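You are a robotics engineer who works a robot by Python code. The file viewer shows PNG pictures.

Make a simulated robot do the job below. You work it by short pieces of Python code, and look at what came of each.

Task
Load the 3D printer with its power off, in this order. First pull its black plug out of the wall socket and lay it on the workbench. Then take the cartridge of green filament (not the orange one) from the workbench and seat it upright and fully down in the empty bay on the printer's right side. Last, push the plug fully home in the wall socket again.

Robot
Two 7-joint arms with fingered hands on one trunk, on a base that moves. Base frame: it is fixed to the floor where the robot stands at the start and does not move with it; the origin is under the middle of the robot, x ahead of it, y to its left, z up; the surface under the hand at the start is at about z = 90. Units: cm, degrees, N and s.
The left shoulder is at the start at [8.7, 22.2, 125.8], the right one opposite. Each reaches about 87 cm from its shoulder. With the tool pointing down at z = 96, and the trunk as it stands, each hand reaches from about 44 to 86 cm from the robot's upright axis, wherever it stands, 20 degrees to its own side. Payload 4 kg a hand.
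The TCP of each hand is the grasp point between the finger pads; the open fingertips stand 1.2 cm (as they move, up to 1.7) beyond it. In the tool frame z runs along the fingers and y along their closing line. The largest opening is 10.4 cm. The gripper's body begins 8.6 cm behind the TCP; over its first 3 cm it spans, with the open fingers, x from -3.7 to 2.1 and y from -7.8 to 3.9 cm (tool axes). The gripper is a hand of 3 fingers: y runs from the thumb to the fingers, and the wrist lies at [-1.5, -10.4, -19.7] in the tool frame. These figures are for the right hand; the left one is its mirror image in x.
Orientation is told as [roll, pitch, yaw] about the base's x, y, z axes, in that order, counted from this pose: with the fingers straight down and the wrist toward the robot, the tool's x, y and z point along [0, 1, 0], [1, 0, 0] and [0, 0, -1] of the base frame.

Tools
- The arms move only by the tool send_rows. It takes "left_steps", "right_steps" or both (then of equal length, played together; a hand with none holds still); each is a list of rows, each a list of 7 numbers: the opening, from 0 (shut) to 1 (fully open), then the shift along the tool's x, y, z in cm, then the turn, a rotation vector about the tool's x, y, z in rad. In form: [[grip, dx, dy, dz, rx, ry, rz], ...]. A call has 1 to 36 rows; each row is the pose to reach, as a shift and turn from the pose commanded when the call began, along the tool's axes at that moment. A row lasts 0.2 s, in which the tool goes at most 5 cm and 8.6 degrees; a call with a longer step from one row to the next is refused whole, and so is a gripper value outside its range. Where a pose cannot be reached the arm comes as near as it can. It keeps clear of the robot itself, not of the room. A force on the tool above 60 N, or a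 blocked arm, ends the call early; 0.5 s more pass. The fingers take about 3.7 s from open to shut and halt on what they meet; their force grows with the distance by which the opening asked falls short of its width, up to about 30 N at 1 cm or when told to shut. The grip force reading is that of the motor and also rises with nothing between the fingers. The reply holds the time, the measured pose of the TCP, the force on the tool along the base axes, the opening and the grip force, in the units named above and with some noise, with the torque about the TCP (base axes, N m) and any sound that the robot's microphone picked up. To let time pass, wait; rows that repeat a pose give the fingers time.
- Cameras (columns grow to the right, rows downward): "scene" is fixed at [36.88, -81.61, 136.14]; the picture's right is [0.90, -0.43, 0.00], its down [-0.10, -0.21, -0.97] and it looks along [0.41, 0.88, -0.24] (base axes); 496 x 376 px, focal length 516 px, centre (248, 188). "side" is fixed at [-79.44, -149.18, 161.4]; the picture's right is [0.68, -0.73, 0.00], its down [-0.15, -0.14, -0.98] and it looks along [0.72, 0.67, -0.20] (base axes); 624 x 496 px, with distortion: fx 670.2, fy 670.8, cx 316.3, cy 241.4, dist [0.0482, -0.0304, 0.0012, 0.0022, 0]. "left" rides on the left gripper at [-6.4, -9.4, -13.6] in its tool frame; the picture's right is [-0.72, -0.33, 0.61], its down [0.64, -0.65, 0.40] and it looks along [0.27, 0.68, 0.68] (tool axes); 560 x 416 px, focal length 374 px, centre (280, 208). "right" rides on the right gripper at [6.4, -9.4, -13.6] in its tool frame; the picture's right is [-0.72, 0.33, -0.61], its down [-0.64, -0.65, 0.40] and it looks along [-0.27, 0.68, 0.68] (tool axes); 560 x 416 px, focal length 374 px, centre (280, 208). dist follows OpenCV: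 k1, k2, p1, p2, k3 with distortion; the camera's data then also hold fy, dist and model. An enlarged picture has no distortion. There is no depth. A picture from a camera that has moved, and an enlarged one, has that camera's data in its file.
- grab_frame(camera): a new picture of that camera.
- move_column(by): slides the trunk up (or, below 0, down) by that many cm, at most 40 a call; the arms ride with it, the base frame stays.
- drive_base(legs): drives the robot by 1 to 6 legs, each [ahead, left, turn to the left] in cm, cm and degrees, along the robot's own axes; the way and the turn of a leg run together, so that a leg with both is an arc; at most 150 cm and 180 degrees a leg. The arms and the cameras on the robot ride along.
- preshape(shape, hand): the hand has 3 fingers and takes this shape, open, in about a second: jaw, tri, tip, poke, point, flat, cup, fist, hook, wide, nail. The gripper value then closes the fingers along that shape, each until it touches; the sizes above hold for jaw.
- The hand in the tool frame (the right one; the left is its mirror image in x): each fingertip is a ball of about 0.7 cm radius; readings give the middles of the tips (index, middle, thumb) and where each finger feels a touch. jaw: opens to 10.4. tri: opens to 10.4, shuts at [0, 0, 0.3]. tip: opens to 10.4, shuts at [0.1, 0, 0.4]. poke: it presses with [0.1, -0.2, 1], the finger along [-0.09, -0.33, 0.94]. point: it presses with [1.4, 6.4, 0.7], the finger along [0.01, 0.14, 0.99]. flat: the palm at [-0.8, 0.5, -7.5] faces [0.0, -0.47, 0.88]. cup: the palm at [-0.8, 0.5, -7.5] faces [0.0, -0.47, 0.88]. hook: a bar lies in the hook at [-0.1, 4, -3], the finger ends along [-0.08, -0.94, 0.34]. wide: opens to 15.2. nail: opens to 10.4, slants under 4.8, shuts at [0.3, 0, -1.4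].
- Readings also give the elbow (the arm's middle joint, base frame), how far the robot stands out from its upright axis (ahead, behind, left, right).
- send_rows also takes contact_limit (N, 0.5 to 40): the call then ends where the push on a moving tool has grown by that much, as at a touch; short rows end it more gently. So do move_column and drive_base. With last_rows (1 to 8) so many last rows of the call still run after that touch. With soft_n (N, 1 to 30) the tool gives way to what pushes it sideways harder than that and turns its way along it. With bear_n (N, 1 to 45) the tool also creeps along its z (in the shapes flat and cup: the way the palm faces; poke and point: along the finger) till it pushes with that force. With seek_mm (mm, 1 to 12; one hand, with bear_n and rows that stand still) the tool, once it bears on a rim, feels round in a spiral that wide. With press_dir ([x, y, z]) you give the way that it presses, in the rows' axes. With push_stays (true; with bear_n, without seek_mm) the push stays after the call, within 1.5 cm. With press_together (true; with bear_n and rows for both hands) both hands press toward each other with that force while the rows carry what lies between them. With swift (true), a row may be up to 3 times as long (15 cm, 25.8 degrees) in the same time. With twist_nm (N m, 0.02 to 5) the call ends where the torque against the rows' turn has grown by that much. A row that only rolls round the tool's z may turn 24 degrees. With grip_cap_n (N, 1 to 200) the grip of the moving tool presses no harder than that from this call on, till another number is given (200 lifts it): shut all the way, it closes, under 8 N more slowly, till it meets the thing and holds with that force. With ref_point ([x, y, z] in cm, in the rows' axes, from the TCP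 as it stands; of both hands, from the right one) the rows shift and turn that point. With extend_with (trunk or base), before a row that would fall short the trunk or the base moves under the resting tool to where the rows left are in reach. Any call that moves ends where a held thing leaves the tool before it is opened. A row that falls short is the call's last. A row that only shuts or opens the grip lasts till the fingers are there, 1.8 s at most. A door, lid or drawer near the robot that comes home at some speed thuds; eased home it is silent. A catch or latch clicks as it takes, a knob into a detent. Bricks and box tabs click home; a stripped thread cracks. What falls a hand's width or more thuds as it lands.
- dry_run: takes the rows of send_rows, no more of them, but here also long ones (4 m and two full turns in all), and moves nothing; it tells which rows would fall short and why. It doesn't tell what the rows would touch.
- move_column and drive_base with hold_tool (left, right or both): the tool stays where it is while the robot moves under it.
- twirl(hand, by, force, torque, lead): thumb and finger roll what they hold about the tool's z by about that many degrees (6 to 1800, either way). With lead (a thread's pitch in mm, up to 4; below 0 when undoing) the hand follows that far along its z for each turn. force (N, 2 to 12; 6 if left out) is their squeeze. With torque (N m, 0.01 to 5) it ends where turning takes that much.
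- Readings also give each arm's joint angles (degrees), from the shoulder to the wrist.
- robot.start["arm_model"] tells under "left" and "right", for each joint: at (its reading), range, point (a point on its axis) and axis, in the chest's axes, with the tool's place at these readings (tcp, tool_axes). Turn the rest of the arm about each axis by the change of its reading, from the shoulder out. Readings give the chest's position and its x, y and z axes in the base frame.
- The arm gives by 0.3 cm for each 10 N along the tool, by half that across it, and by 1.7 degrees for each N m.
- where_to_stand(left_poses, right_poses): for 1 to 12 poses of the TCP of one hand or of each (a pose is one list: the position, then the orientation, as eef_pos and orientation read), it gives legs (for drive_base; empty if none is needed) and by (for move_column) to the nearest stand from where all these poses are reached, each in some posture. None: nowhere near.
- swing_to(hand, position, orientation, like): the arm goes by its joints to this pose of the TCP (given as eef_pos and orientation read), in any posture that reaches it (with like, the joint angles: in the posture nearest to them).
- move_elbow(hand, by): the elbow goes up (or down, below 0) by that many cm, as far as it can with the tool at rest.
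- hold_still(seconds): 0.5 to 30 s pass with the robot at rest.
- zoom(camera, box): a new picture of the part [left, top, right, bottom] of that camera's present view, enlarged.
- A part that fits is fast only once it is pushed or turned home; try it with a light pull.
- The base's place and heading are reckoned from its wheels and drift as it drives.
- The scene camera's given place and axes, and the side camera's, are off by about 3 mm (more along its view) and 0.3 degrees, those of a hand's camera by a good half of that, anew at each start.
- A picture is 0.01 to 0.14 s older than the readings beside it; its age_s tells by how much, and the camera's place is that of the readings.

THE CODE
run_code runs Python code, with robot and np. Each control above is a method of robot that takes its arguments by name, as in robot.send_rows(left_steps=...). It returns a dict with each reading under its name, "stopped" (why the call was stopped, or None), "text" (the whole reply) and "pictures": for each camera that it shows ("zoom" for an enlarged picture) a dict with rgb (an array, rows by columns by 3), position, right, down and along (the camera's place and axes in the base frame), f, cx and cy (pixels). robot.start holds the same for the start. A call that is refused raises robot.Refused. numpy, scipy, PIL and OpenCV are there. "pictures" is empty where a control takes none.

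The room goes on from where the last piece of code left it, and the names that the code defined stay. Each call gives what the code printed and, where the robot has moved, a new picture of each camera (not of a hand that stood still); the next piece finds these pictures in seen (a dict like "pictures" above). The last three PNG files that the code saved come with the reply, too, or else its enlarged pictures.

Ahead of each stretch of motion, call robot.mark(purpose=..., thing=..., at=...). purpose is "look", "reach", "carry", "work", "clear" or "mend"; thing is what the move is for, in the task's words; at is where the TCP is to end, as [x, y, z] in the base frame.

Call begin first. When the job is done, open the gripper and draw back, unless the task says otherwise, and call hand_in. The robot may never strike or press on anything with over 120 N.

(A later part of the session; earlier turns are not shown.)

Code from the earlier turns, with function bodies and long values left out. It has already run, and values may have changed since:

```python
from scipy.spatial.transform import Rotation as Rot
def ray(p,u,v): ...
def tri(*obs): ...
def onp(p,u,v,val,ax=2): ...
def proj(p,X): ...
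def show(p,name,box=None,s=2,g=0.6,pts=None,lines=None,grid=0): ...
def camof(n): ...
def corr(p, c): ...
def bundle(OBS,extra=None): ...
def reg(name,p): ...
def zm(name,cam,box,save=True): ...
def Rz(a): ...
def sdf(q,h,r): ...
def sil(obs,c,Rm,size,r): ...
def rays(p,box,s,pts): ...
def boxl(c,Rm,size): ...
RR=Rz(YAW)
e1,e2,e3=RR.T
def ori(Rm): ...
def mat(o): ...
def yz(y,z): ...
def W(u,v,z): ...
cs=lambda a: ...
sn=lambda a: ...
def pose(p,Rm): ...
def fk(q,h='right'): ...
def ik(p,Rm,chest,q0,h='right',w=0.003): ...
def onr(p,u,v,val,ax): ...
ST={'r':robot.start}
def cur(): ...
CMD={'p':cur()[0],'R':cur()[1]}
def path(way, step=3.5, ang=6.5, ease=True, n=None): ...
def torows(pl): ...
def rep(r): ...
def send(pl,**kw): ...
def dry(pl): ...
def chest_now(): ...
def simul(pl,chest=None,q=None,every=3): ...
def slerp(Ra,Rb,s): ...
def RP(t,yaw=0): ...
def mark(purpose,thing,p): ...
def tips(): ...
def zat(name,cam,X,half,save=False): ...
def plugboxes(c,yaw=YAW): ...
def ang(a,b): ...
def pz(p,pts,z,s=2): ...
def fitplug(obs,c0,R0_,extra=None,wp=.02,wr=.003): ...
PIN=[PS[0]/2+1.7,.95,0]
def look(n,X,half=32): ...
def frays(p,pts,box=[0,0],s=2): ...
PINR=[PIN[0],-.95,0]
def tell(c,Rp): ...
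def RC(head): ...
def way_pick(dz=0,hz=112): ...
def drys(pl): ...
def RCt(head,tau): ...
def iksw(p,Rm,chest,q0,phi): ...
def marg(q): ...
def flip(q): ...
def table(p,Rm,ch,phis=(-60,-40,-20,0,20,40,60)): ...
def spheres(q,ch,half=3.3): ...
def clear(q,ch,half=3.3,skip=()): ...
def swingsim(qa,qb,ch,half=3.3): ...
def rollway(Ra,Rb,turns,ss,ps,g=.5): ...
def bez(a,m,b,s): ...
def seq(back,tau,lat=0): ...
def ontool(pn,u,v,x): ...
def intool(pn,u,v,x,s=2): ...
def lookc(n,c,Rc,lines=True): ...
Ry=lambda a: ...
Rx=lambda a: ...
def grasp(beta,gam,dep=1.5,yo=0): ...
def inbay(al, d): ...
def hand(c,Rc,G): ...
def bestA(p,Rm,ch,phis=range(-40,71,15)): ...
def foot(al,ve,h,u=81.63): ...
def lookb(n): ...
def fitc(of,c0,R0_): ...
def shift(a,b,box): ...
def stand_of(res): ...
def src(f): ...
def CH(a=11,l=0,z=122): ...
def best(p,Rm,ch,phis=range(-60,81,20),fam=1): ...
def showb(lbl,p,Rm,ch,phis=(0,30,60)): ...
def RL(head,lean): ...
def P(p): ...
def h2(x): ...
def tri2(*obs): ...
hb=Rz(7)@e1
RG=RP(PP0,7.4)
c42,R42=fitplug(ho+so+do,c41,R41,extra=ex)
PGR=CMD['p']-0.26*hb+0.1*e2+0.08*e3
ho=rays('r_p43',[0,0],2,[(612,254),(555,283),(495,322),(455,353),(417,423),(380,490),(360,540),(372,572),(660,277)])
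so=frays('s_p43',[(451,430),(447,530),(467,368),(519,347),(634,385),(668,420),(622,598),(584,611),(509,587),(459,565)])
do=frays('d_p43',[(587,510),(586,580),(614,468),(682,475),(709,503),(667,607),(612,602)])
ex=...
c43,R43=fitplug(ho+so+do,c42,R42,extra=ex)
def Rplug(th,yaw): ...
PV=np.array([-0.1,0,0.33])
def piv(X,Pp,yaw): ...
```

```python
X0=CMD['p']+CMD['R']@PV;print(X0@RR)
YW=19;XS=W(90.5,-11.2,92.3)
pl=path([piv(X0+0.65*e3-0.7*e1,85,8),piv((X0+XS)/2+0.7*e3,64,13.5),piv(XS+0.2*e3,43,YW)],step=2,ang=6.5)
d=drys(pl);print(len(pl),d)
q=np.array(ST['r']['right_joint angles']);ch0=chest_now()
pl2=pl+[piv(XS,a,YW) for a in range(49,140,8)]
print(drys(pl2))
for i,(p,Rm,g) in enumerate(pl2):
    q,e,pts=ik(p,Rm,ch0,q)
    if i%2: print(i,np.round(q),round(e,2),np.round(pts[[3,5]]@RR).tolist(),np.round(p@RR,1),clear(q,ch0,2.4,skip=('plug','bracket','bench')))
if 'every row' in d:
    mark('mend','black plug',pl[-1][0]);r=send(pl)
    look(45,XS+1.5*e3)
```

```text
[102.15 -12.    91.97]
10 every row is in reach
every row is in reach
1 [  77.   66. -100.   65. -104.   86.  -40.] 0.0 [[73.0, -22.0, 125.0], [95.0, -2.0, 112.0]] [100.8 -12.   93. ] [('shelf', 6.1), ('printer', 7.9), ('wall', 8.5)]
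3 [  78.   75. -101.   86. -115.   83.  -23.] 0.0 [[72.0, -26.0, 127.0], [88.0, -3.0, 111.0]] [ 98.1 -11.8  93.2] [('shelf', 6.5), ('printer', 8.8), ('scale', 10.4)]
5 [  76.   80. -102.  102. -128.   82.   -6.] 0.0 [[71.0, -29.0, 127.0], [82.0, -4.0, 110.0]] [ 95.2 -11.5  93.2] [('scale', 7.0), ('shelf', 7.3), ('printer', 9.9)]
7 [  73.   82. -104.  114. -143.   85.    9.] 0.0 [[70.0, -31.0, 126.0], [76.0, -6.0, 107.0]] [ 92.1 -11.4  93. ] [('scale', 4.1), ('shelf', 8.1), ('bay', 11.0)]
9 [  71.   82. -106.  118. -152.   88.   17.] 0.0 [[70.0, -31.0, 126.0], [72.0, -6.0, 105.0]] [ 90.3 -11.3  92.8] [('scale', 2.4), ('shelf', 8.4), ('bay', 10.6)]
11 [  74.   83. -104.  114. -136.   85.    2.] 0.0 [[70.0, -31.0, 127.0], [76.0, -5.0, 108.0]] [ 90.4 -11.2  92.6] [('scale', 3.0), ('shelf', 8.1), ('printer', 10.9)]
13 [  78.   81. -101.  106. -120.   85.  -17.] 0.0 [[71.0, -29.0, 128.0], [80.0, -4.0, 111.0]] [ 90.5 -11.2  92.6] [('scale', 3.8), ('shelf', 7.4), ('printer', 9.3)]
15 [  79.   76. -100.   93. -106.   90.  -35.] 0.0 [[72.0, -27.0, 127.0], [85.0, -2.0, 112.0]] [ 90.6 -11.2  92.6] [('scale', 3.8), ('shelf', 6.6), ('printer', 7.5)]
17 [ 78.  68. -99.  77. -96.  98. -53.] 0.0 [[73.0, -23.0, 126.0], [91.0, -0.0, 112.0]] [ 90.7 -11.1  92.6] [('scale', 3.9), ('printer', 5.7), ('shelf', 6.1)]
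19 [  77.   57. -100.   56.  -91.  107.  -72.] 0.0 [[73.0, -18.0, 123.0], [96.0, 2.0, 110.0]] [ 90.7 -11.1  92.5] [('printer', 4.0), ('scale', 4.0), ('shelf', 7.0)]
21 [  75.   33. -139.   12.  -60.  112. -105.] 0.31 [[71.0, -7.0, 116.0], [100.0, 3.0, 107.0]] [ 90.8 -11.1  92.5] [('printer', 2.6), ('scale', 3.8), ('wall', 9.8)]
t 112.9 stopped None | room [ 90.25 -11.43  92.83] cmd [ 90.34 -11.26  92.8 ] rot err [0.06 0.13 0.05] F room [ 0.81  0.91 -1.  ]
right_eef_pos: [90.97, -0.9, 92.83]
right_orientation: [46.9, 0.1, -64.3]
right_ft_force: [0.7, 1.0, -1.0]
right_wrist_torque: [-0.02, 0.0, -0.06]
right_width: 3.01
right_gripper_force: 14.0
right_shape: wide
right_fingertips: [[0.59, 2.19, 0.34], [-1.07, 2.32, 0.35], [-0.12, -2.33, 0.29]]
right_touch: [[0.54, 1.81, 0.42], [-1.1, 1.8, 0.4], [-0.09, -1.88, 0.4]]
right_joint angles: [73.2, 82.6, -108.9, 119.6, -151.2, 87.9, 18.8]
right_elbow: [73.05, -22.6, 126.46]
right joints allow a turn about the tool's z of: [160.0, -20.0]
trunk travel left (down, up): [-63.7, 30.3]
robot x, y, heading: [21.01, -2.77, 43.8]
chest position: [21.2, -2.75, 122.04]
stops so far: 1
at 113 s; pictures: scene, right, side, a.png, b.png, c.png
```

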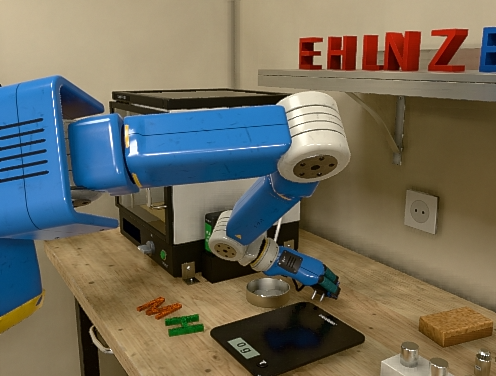

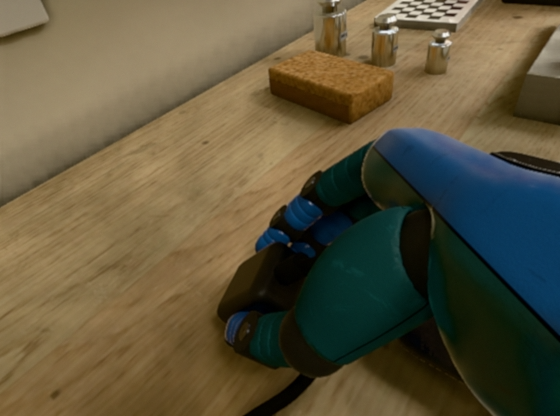

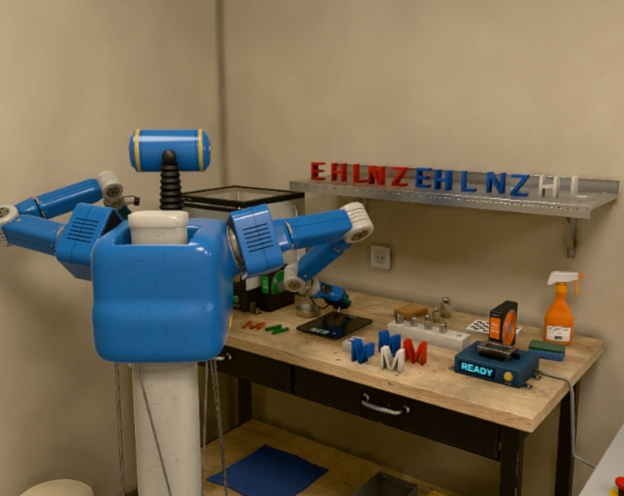

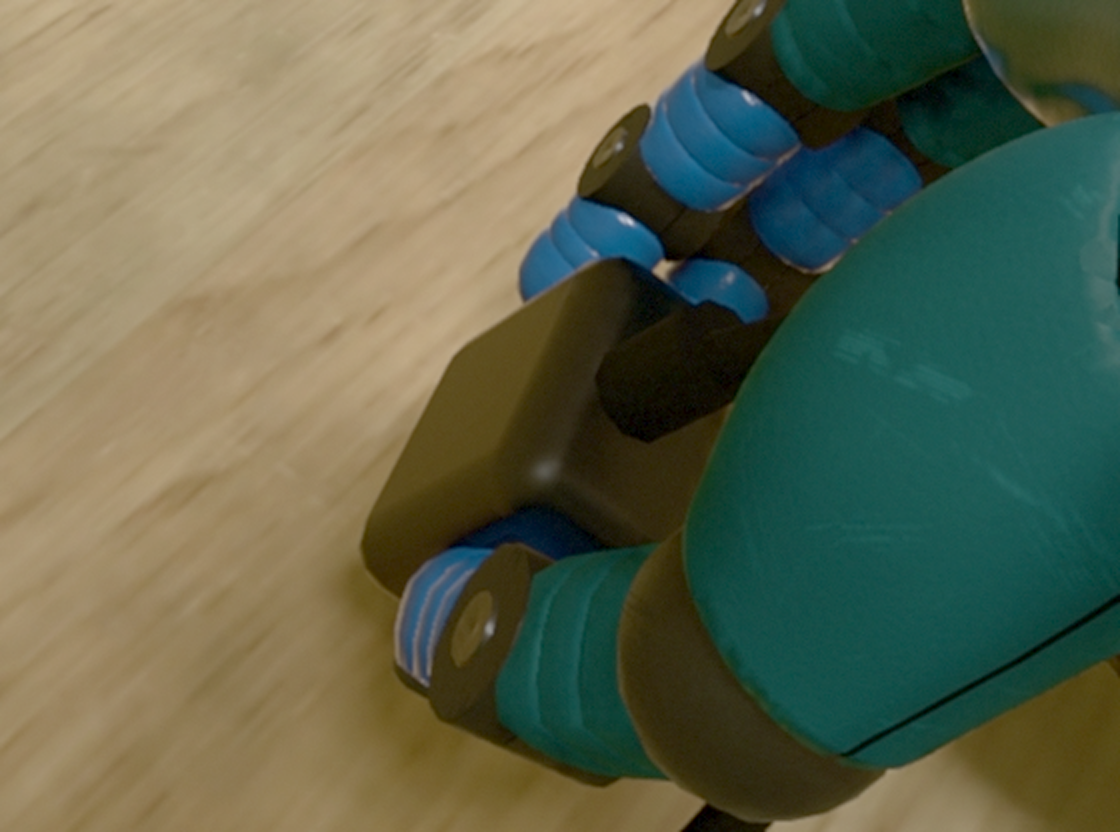

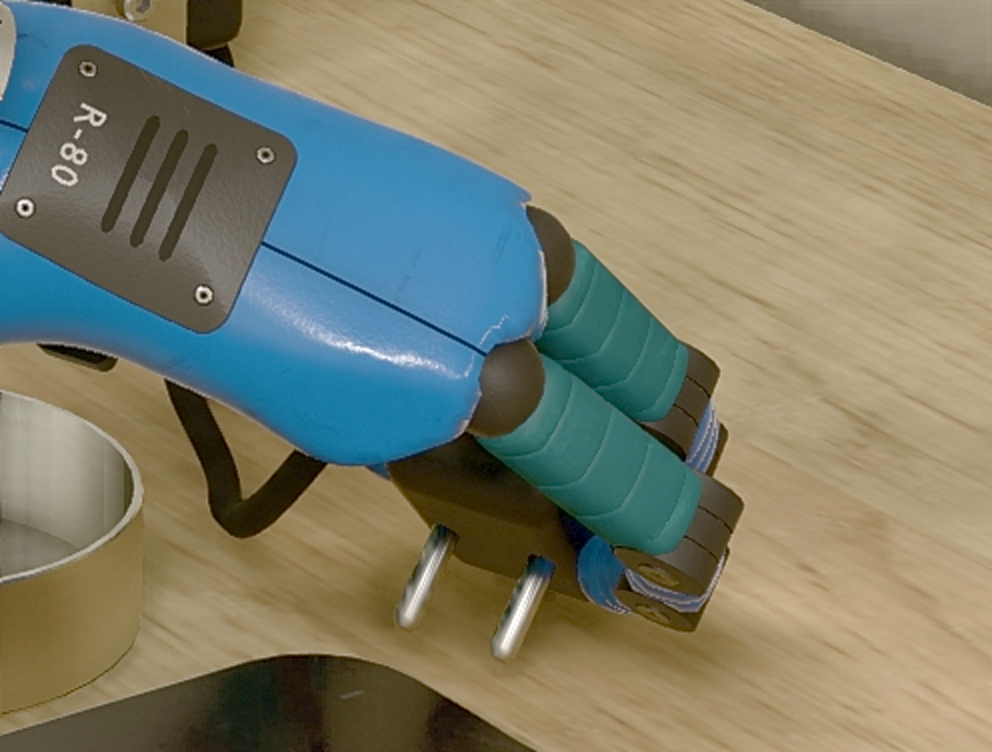

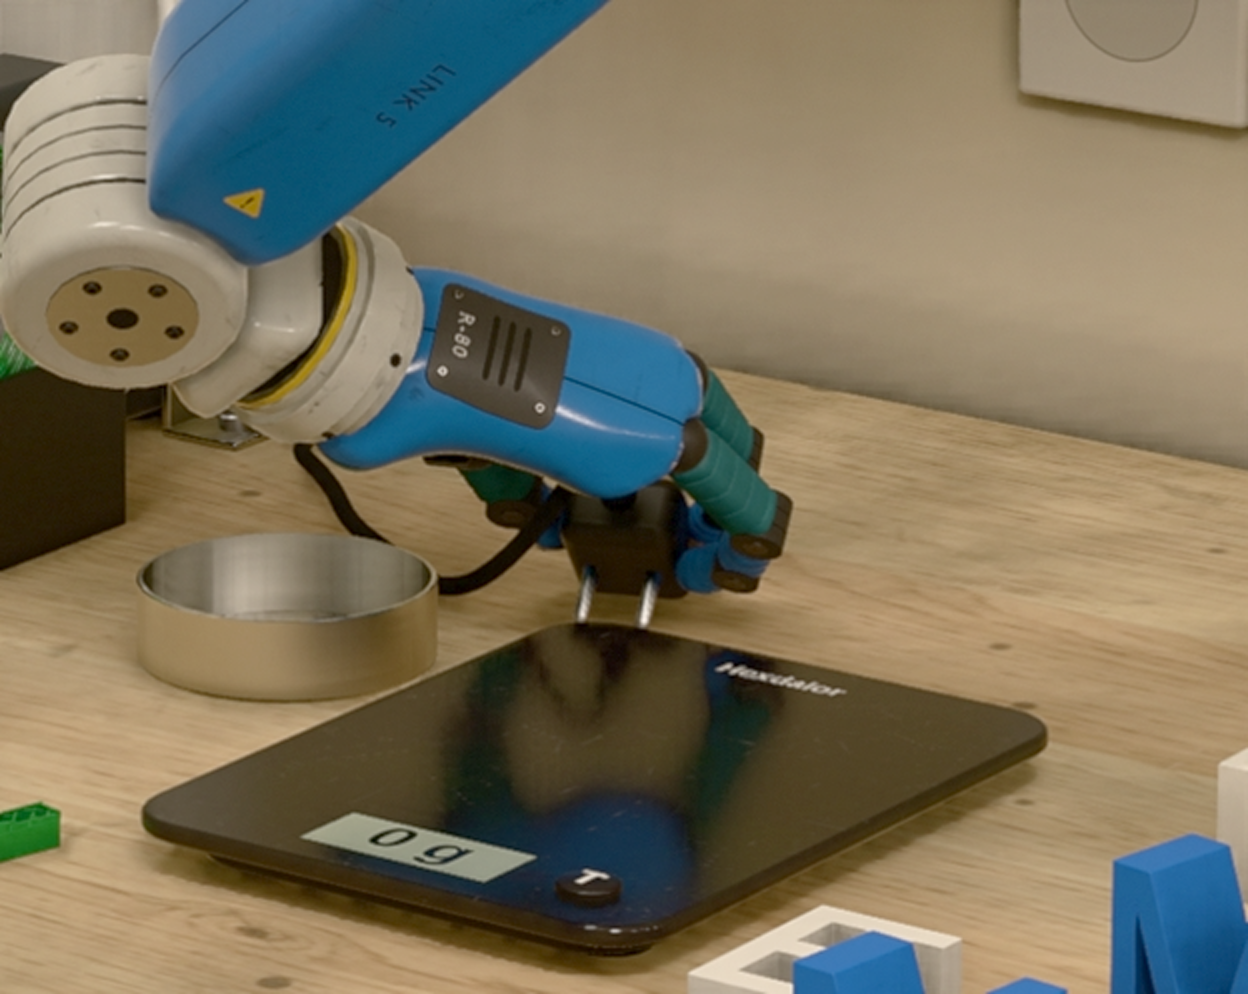

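```python
mark('mend','black plug',piv(XS,135,YW)[0])
XS2=XS-0.1*e3
pl=[piv(XS,43,YW),piv(XS2,43,YW),piv(XS2,43.5,YW)]+[piv(XS2,a,YW) for a in (45,48,52,57,62,67,72,77,81,83)]
pd=[float(a) for a in CMD['R'].T@(-e3)]
r=send(pl,bear_n=7,press_dir=pd);print([l for l in r['text'].split('\n') if 'left_' not in l][:4])
look(46,XS+1.5*e3)
```

```text
t 115.8 stopped None | room [ 90.43 -11.1   92.41] cmd [ 90.43 -11.1   92.41] rot err [0. 0. 0.] F room [1.44 1.14 4.8 ]
right_eef_pos: [91.11, -0.55, 92.41]
right_orientation: [7.4, 0.1, -64.3]
right_ft_force: [1.3, 1.3, 4.8]
right_wrist_torque: [0.03, 0.0, -0.03]
right_width: 3.1
right_gripper_force: 14.2
right_shape: wide
right_fingertips: [[0.59, 2.19, 0.34], [-1.07, 2.25, 0.26], [0.12, -2.26, 0.29]]
right_touch: [[0.65, 1.7, 0.43], [-1.12, 1.83, 0.32], [0.09, -1.8, 0.28]]
right_joint angles: [80.3, 78.5, -103.4, 99.2, -110.4, 86.4, -27.4]
right_elbow: [73.72, -19.54, 128.14]
right joints allow a turn about the tool's z of: [220.0, -120.0]
trunk travel left (down, up): [-63.7, 30.3]
robot x, y, heading: [21.01, -2.77, 43.8]
chest position: [21.27, -2.62, 121.99]
stops so far: 1
['time_s: 115.8', 'right_eef_pos: [91.11, -0.55, 92.41]', 'right_orientation: [7.4, 0.1, -64.3]', 'right_ft_force: [1.3, 1.3, 4.8]']
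at 116 s; pictures: scene, right, side, a.png, b.png, c.png
```

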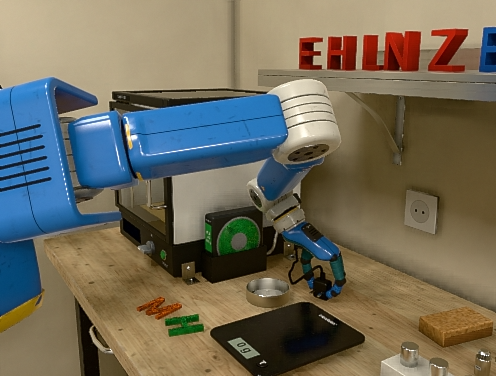

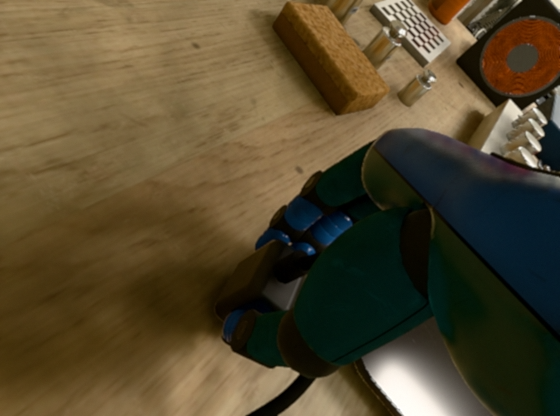

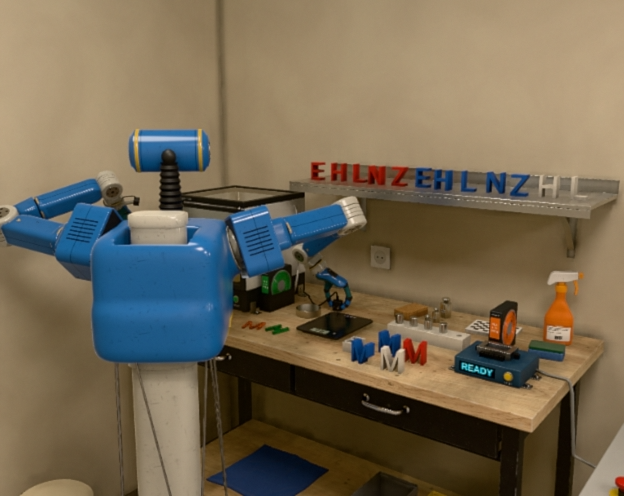

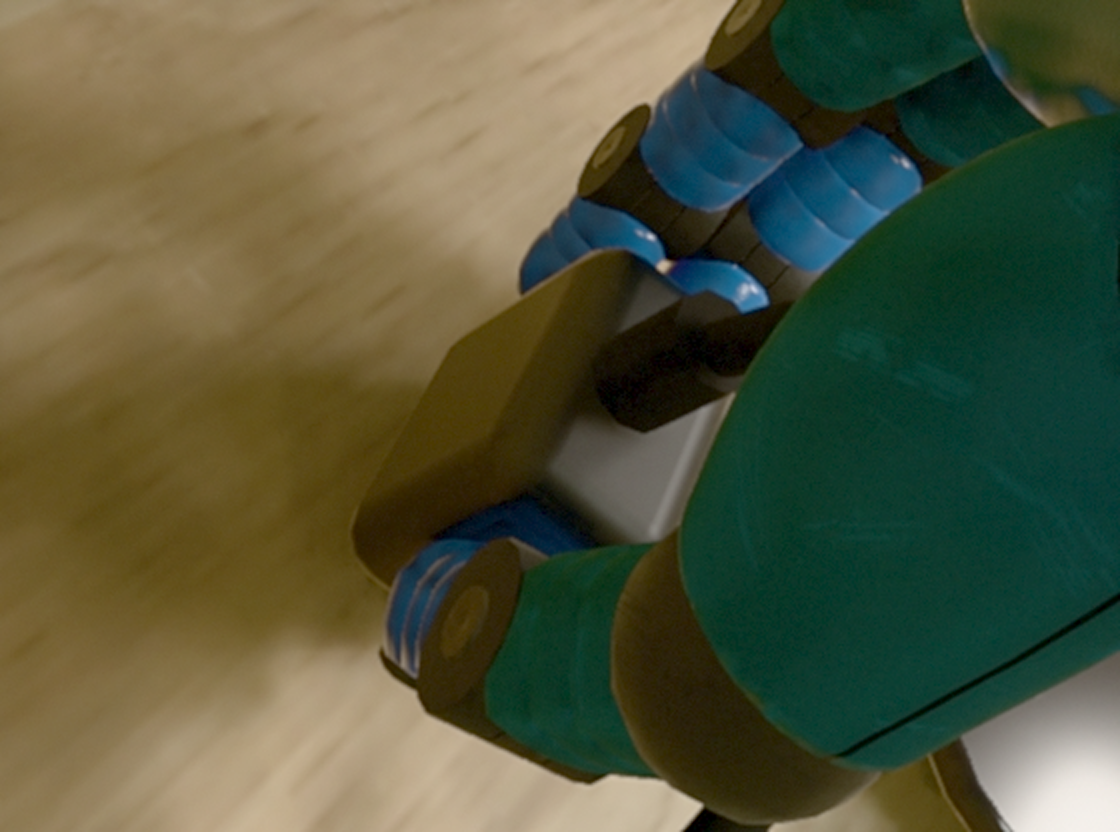

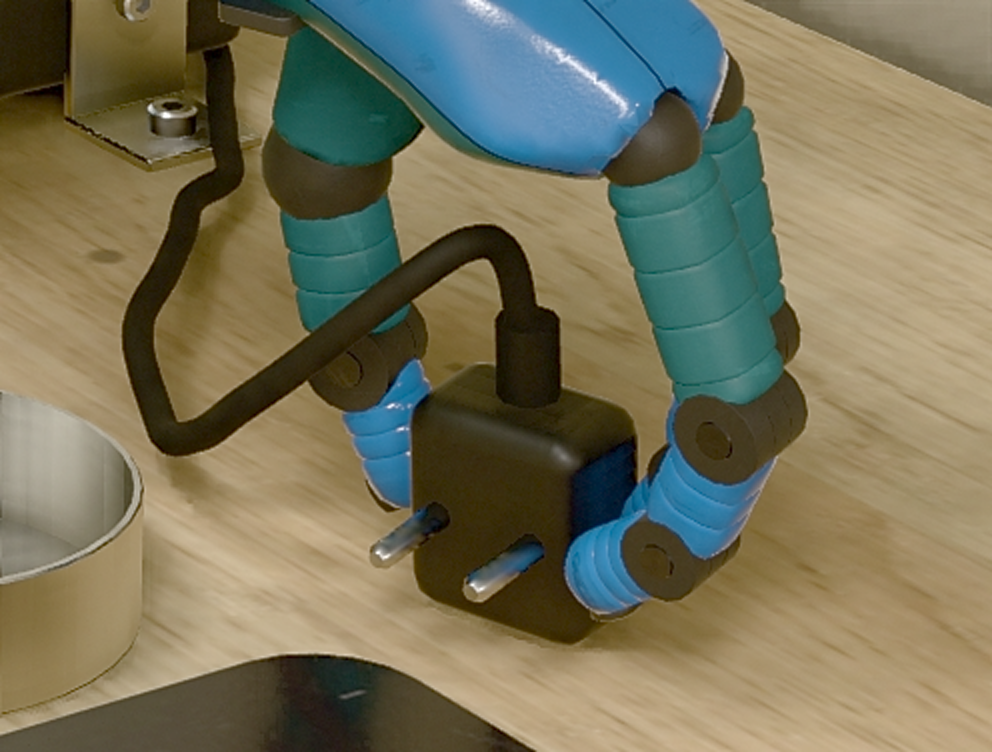

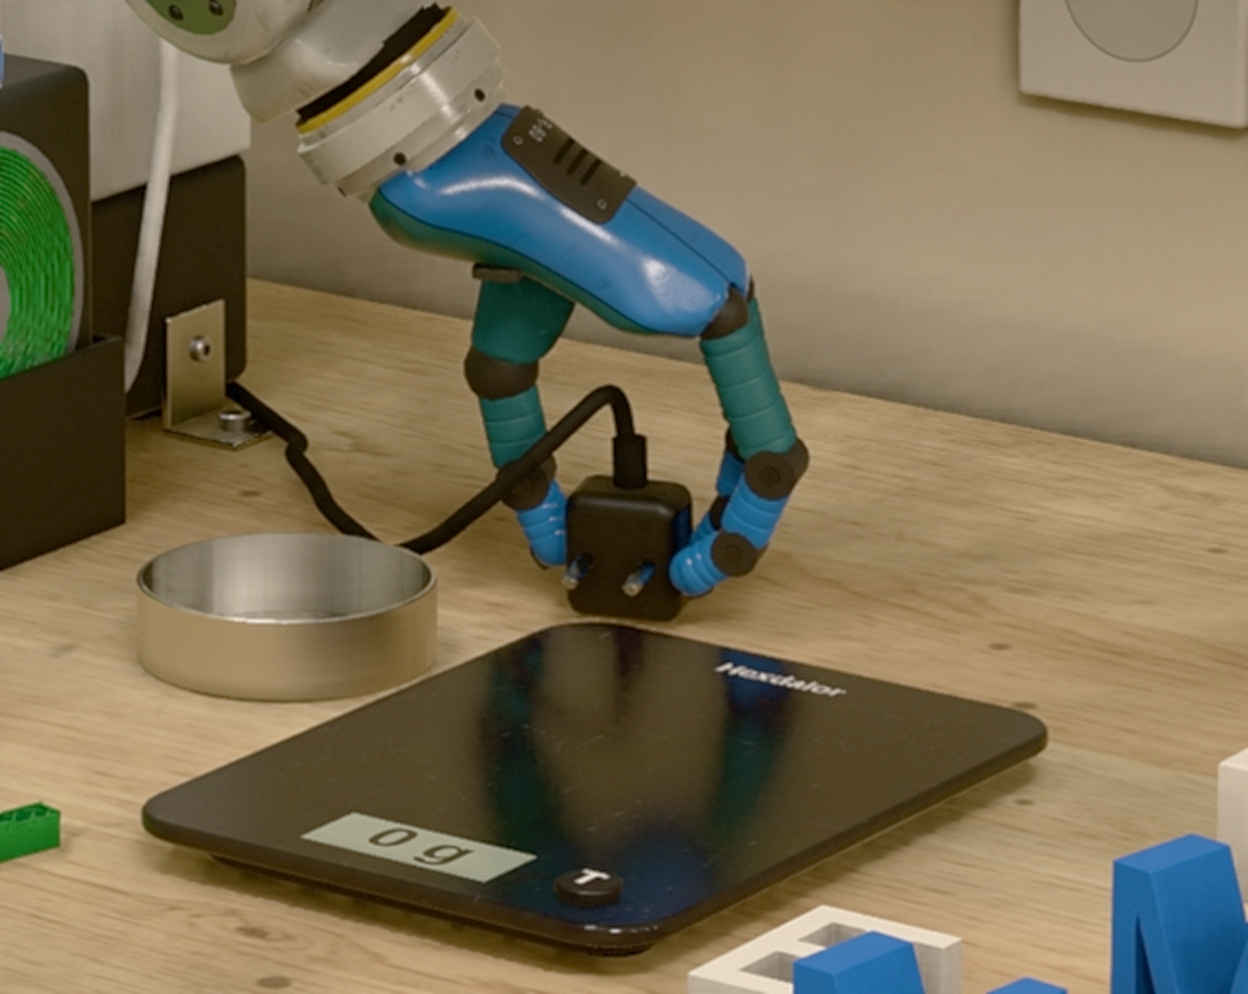

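```python
Xn=CMD['p']+CMD['R']@PV
def rollrows(angles,dz=0.):
    Xn=CMD['p']+CMD['R']@PV;out=[]
    for a in angles:
        Rm=CMD['R']@Rot.from_rotvec([0,-np.radians(a),0]).as_matrix()
        out.append((Xn+dz*min(1,abs(a)/5)*e3-Rm@PV,Rm,0.))
    return out
pl=rollrows([0.5,2,5,8,12,16,20,24,27,28],dz=-0.1)
print(np.degrees(Rot.from_matrix(RP(110.6,YW).T@pl[-1][1]).as_rotvec()))
pd=[float(a) for a in CMD['R'].T@(-e3)]
r=send(pl,bear_n=6,press_dir=pd,grip_cap_n=8)
look(47,XS+1.5*e3)
```

```text
[ 0.08 -0.   -0.08]
t 118.1 stopped None | room [ 90.82 -11.14  92.16] cmd [ 90.82 -11.14  92.16] rot err [0. 0. 0.] F room [ 0.85 -0.5   4.7 ]
right_eef_pos: [91.5, -0.55, 92.16]
right_orientation: [-20.6, 0.0, -64.7]
right_ft_force: [0.9, -0.4, 4.7]
right_wrist_torque: [0.03, -0.02, -0.02]
right_width: 3.13
right_gripper_force: 8.2
right_shape: wide
right_fingertips: [[0.71, 2.14, 0.38], [-1.1, 2.32, 0.32], [-0.18, -2.44, 0.2]]
right_touch: [[0.59, 1.76, 0.43], [-1.12, 1.86, 0.42], [-0.13, -1.81, 0.27]]
right_joint angles: [79.1, 65.1, -102.2, 70.8, -92.4, 99.3, -58.6]
right_elbow: [74.85, -12.21, 124.98]
right joints allow a turn about the tool's z of: [40.0, -100.0]
trunk travel left (down, up): [-63.7, 30.3]
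robot x, y, heading: [21.01, -2.77, 43.8]
chest position: [21.28, -2.62, 122.0]
stops so far: 1
at 118 s; pictures: scene, right, side, a.png, b.png, c.png
```

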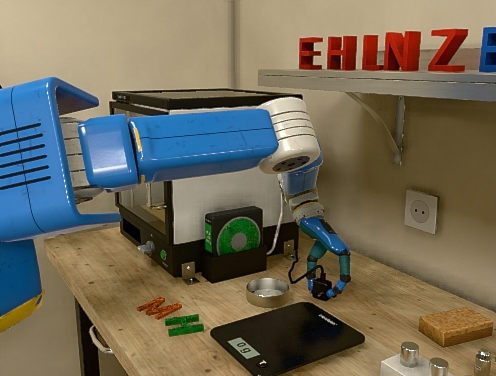

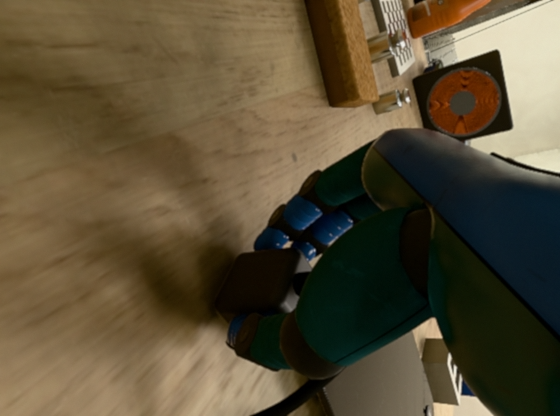

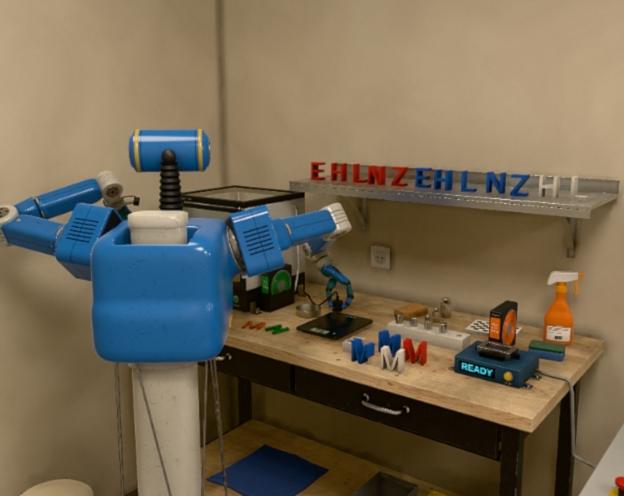

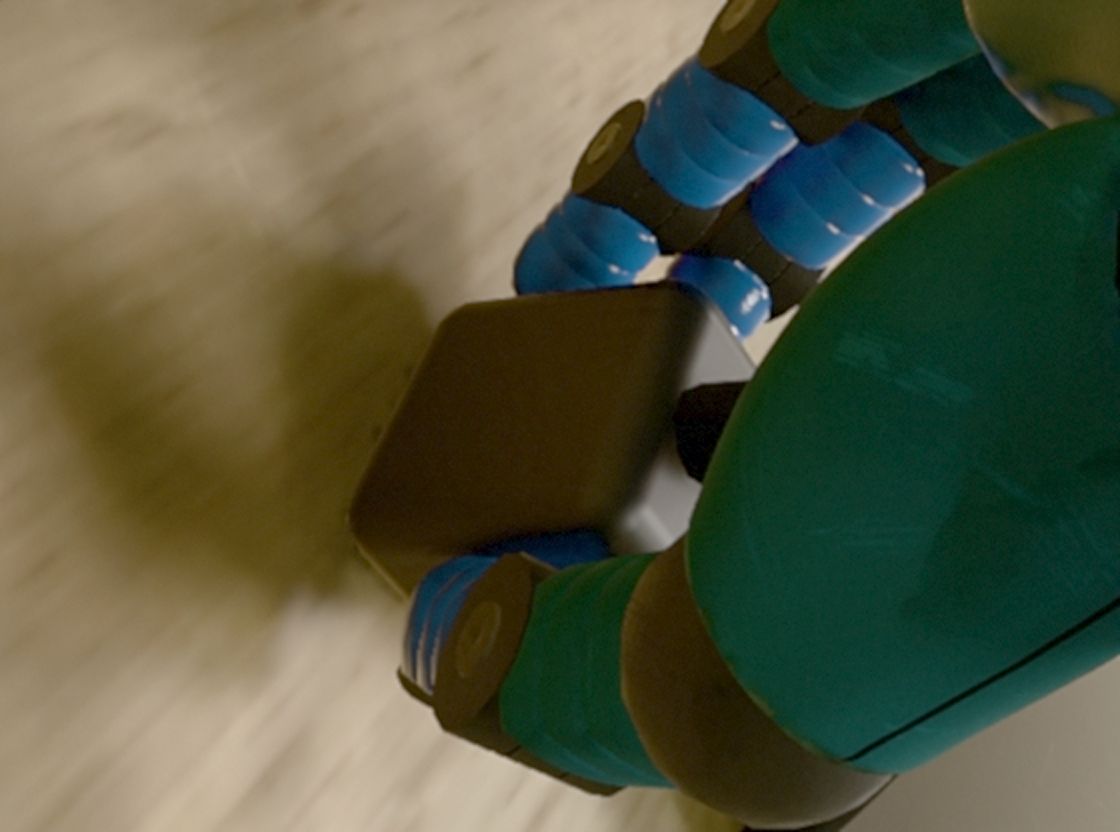

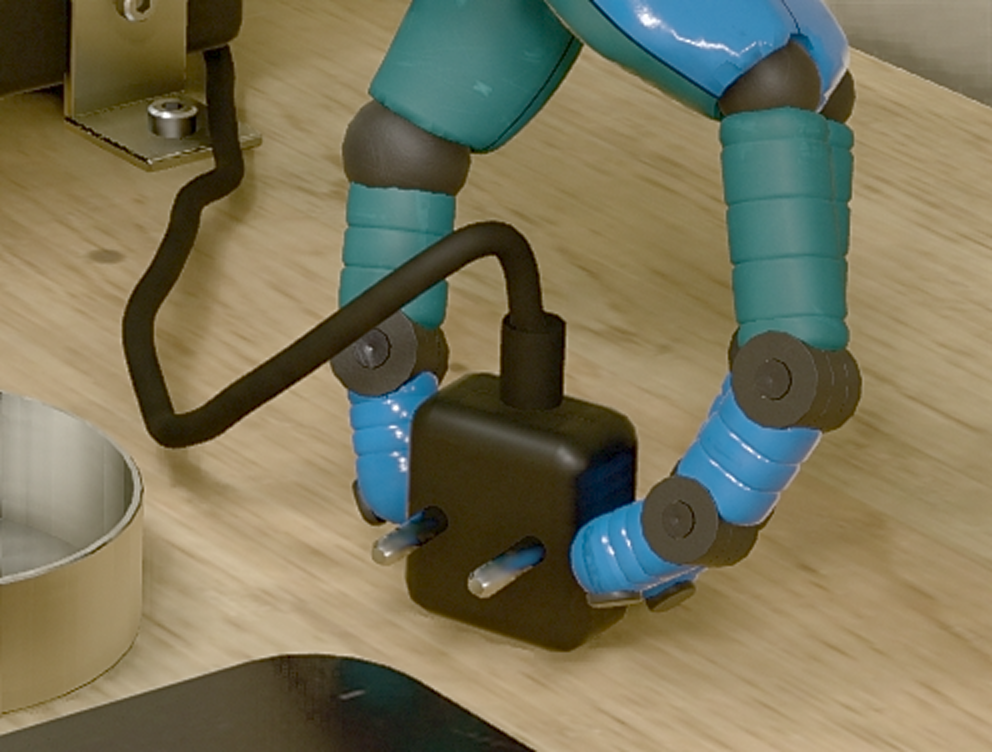

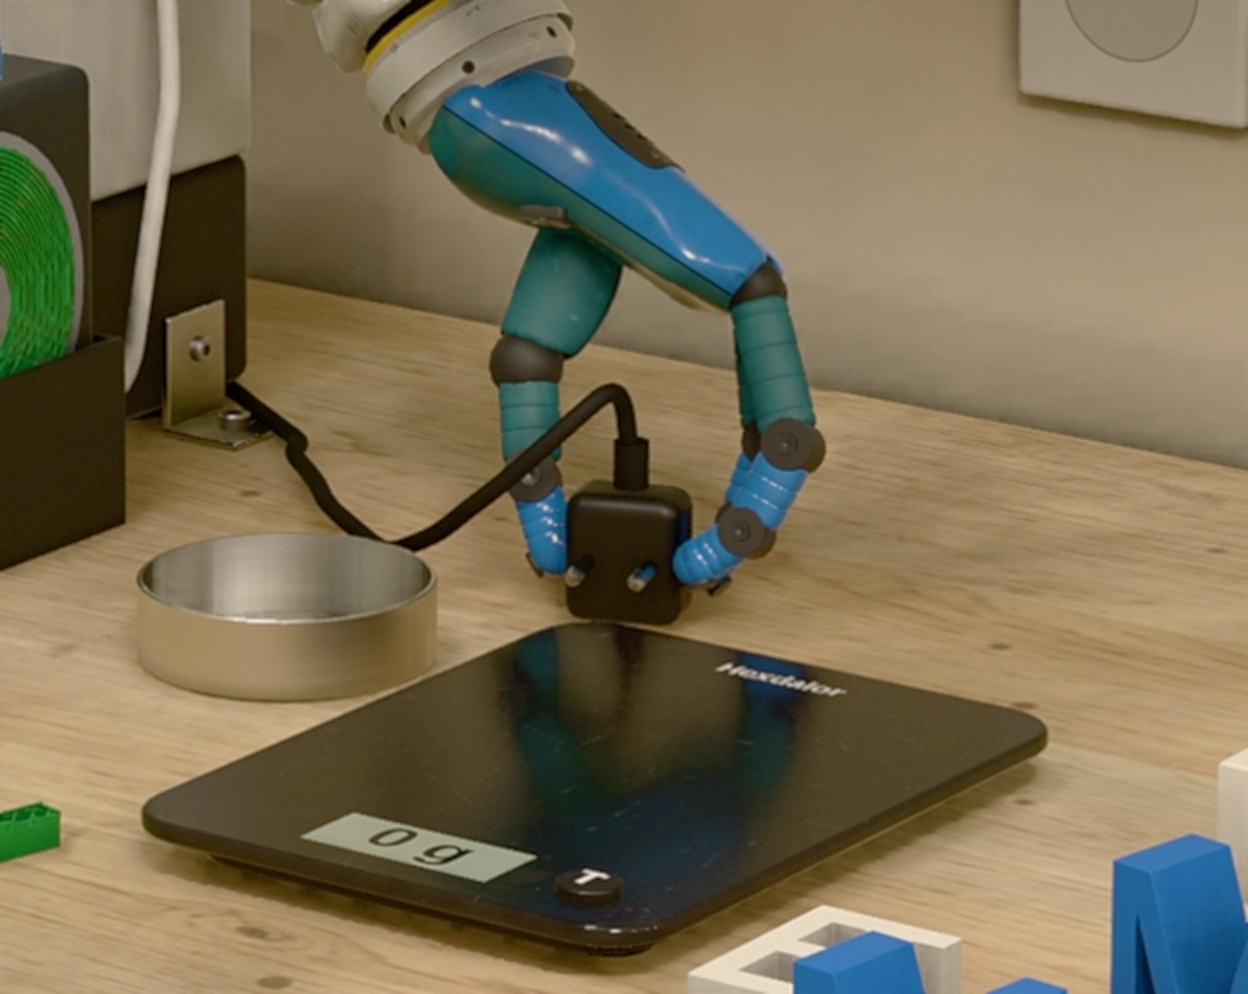

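```python
ho=rays('r_p47',[0,0],2,[(670,281),(600,288),(520,296),(465,305),(440,325),(405,400),(370,472),(350,520),(362,553),(395,592),(705,300),(740,345)])
so=frays('s_p47',[(410,480),(408,580),(420,405),(480,374),(600,406),(635,440),(590,640),(560,651),(490,634),(425,611)])
do=frays('d_p47',[(568,520),(567,600),(595,481),(670,487),(691,515),(665,624),(590,619)])
ex=[(frays('s_p47',[(384,553)])[0],PIN),(frays('s_p47',[(481,584)])[0],PINR),(frays('d_p47',[(572,578)])[0],PIN),(frays('d_p47',[(635,584)])[0],PINR)]
c0_=cur()[0]+cur()[1]@np.array([-.24,0,.5])
cf,Rf=fitplug(so+do,c0_,Rplug(180,19),extra=ex);tell(cf,Rf)
c47,R47=fitplug(ho+so+do,c0_,Rplug(180,19),extra=ex);tell(c47,R47)
def touch_in(c,Rp):
    p,Rm=cur();print('touch in plug',(p+np.array(ST['r']['right_touch'])@Rm.T-c)@Rp)
touch_in(c47,R47)
for a in (20,24,28,31): print(a,drys(rollrows([4,8,12,16,a])))
```

```text
res [ 0.01 -0.01  0.02 -0.03 -0.03 -0.02  0.01 -0.04  0.02 -0.   -0.04 -0.01
 -0.05 -0.05 -0.02 -0.08 -0.06 -0.    0.   -0.    0.    0.   -0.   -0.01
  0.01 -0.01 -0.    0.    0.    0.01 -0.01  0.    0.    0.01  0.02]
centre [ 90.38 -11.23  91.76] pins [array([ 87.32, -11.31,  91.77]), array([ 87.96, -13.1 ,  91.78])] top edge [array([ 88.67, -10.04,  89.76]), array([ 89.81, -13.25,  89.78])] ypr [  19.6    -0.31 -179.74]
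in tool [-0.28 -0.06  0.53] tips in plug [[-0.95 -2.22  0.22]
 [ 0.73 -2.37 -0.47]
 [-0.25  2.37 -0.29]]
res [-0.07 -0.05 -0.01 -0.02 -0.04 -0.06 -0.07  0.01  0.07  0.11 -0.08 -0.04
 -0.07 -0.13 -0.02 -0.02  0.01  0.04  0.04 -0.05 -0.03 -0.06 -0.06 -0.07
 -0.05 -0.04  0.02 -0.08 -0.07 -0.   -0.    0.   -0.    0.   -0.01 -0.05
  0.03 -0.01 -0.02  0.01 -0.01  0.03 -0.02  0.02  0.03 -0.01  0.03]
centre [ 90.21 -11.29  91.81] pins [array([ 87.16, -11.44,  91.87]), array([ 87.84, -13.22,  91.85])] top edge [array([ 88.44, -10.13,  89.85]), array([ 89.66, -13.3 ,  89.82])] ypr [  20.98    0.48 -179.08]
in tool [-0.47 -0.05  0.55] tips in plug [[-1.07 -2.24  0.22]
 [ 0.62 -2.35 -0.45]
 [-0.48  2.37 -0.21]]
touch in plug [[-0.96 -1.86  0.23]
 [ 0.65 -1.89 -0.35]
 [-0.48  1.74 -0.13]]
20 every row is in reach
24 every row is in reach
28 every row is in reach
31 right hand would fall short: row 5 (row 5: joint 6 at its end (1 is at the shoulder); short by 0.1 cm and 6.0 degrees; the last pose is in reach with the trunk moved by -
at 118 s; pictures: scene, side
```

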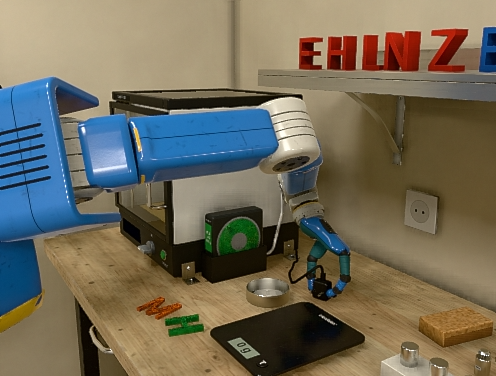

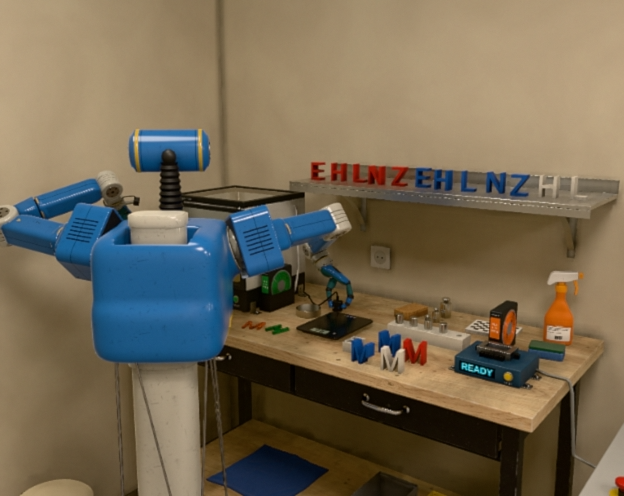

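```python
pl=rollrows([1,3.5,7,11,15,19,22.5,24.5,25.5],dz=-0.03)
print(drys(pl))
pd=[float(a) for a in CMD['R'].T@(-e3)]
r=send(pl,bear_n=6,press_dir=pd)
look(48,XS+1.5*e3)
```

```text
every row is in reach
t 120.4 stopped None | room [ 90.65 -11.1   91.96] cmd [ 90.65 -11.1   91.96] rot err [0. 0. 0.] F room [-0.5  -0.85  5.8 ]
right_eef_pos: [91.33, -0.53, 91.96]
right_orientation: [-46.2, 0.0, -64.4]
right_ft_force: [-0.4, -0.9, 5.8]
right_wrist_torque: [0.01, -0.02, 0.03]
right_width: 3.11
right_gripper_force: 8.0
right_shape: wide
right_fingertips: [[0.6, 2.27, 0.42], [-1.12, 2.35, 0.41], [-0.06, -2.43, 0.3]]
right_touch: [[0.64, 1.85, 0.45], [-1.07, 1.77, 0.43], [-0.07, -1.82, 0.24]]
right_joint angles: [71.8, 35.8, -106.4, 13.4, -90.5, 114.7, -102.5]
right_elbow: [71.11, 0.46, 115.53]
right joints allow a turn about the tool's z of: [0.0, -100.0]
trunk travel left (down, up): [-63.7, 30.3]
robot x, y, heading: [21.01, -2.78, 43.8]
chest position: [21.08, -2.66, 122.03]
stops so far: 1
at 120 s; pictures: scene, right, side, a.png, b.png, c.png
```

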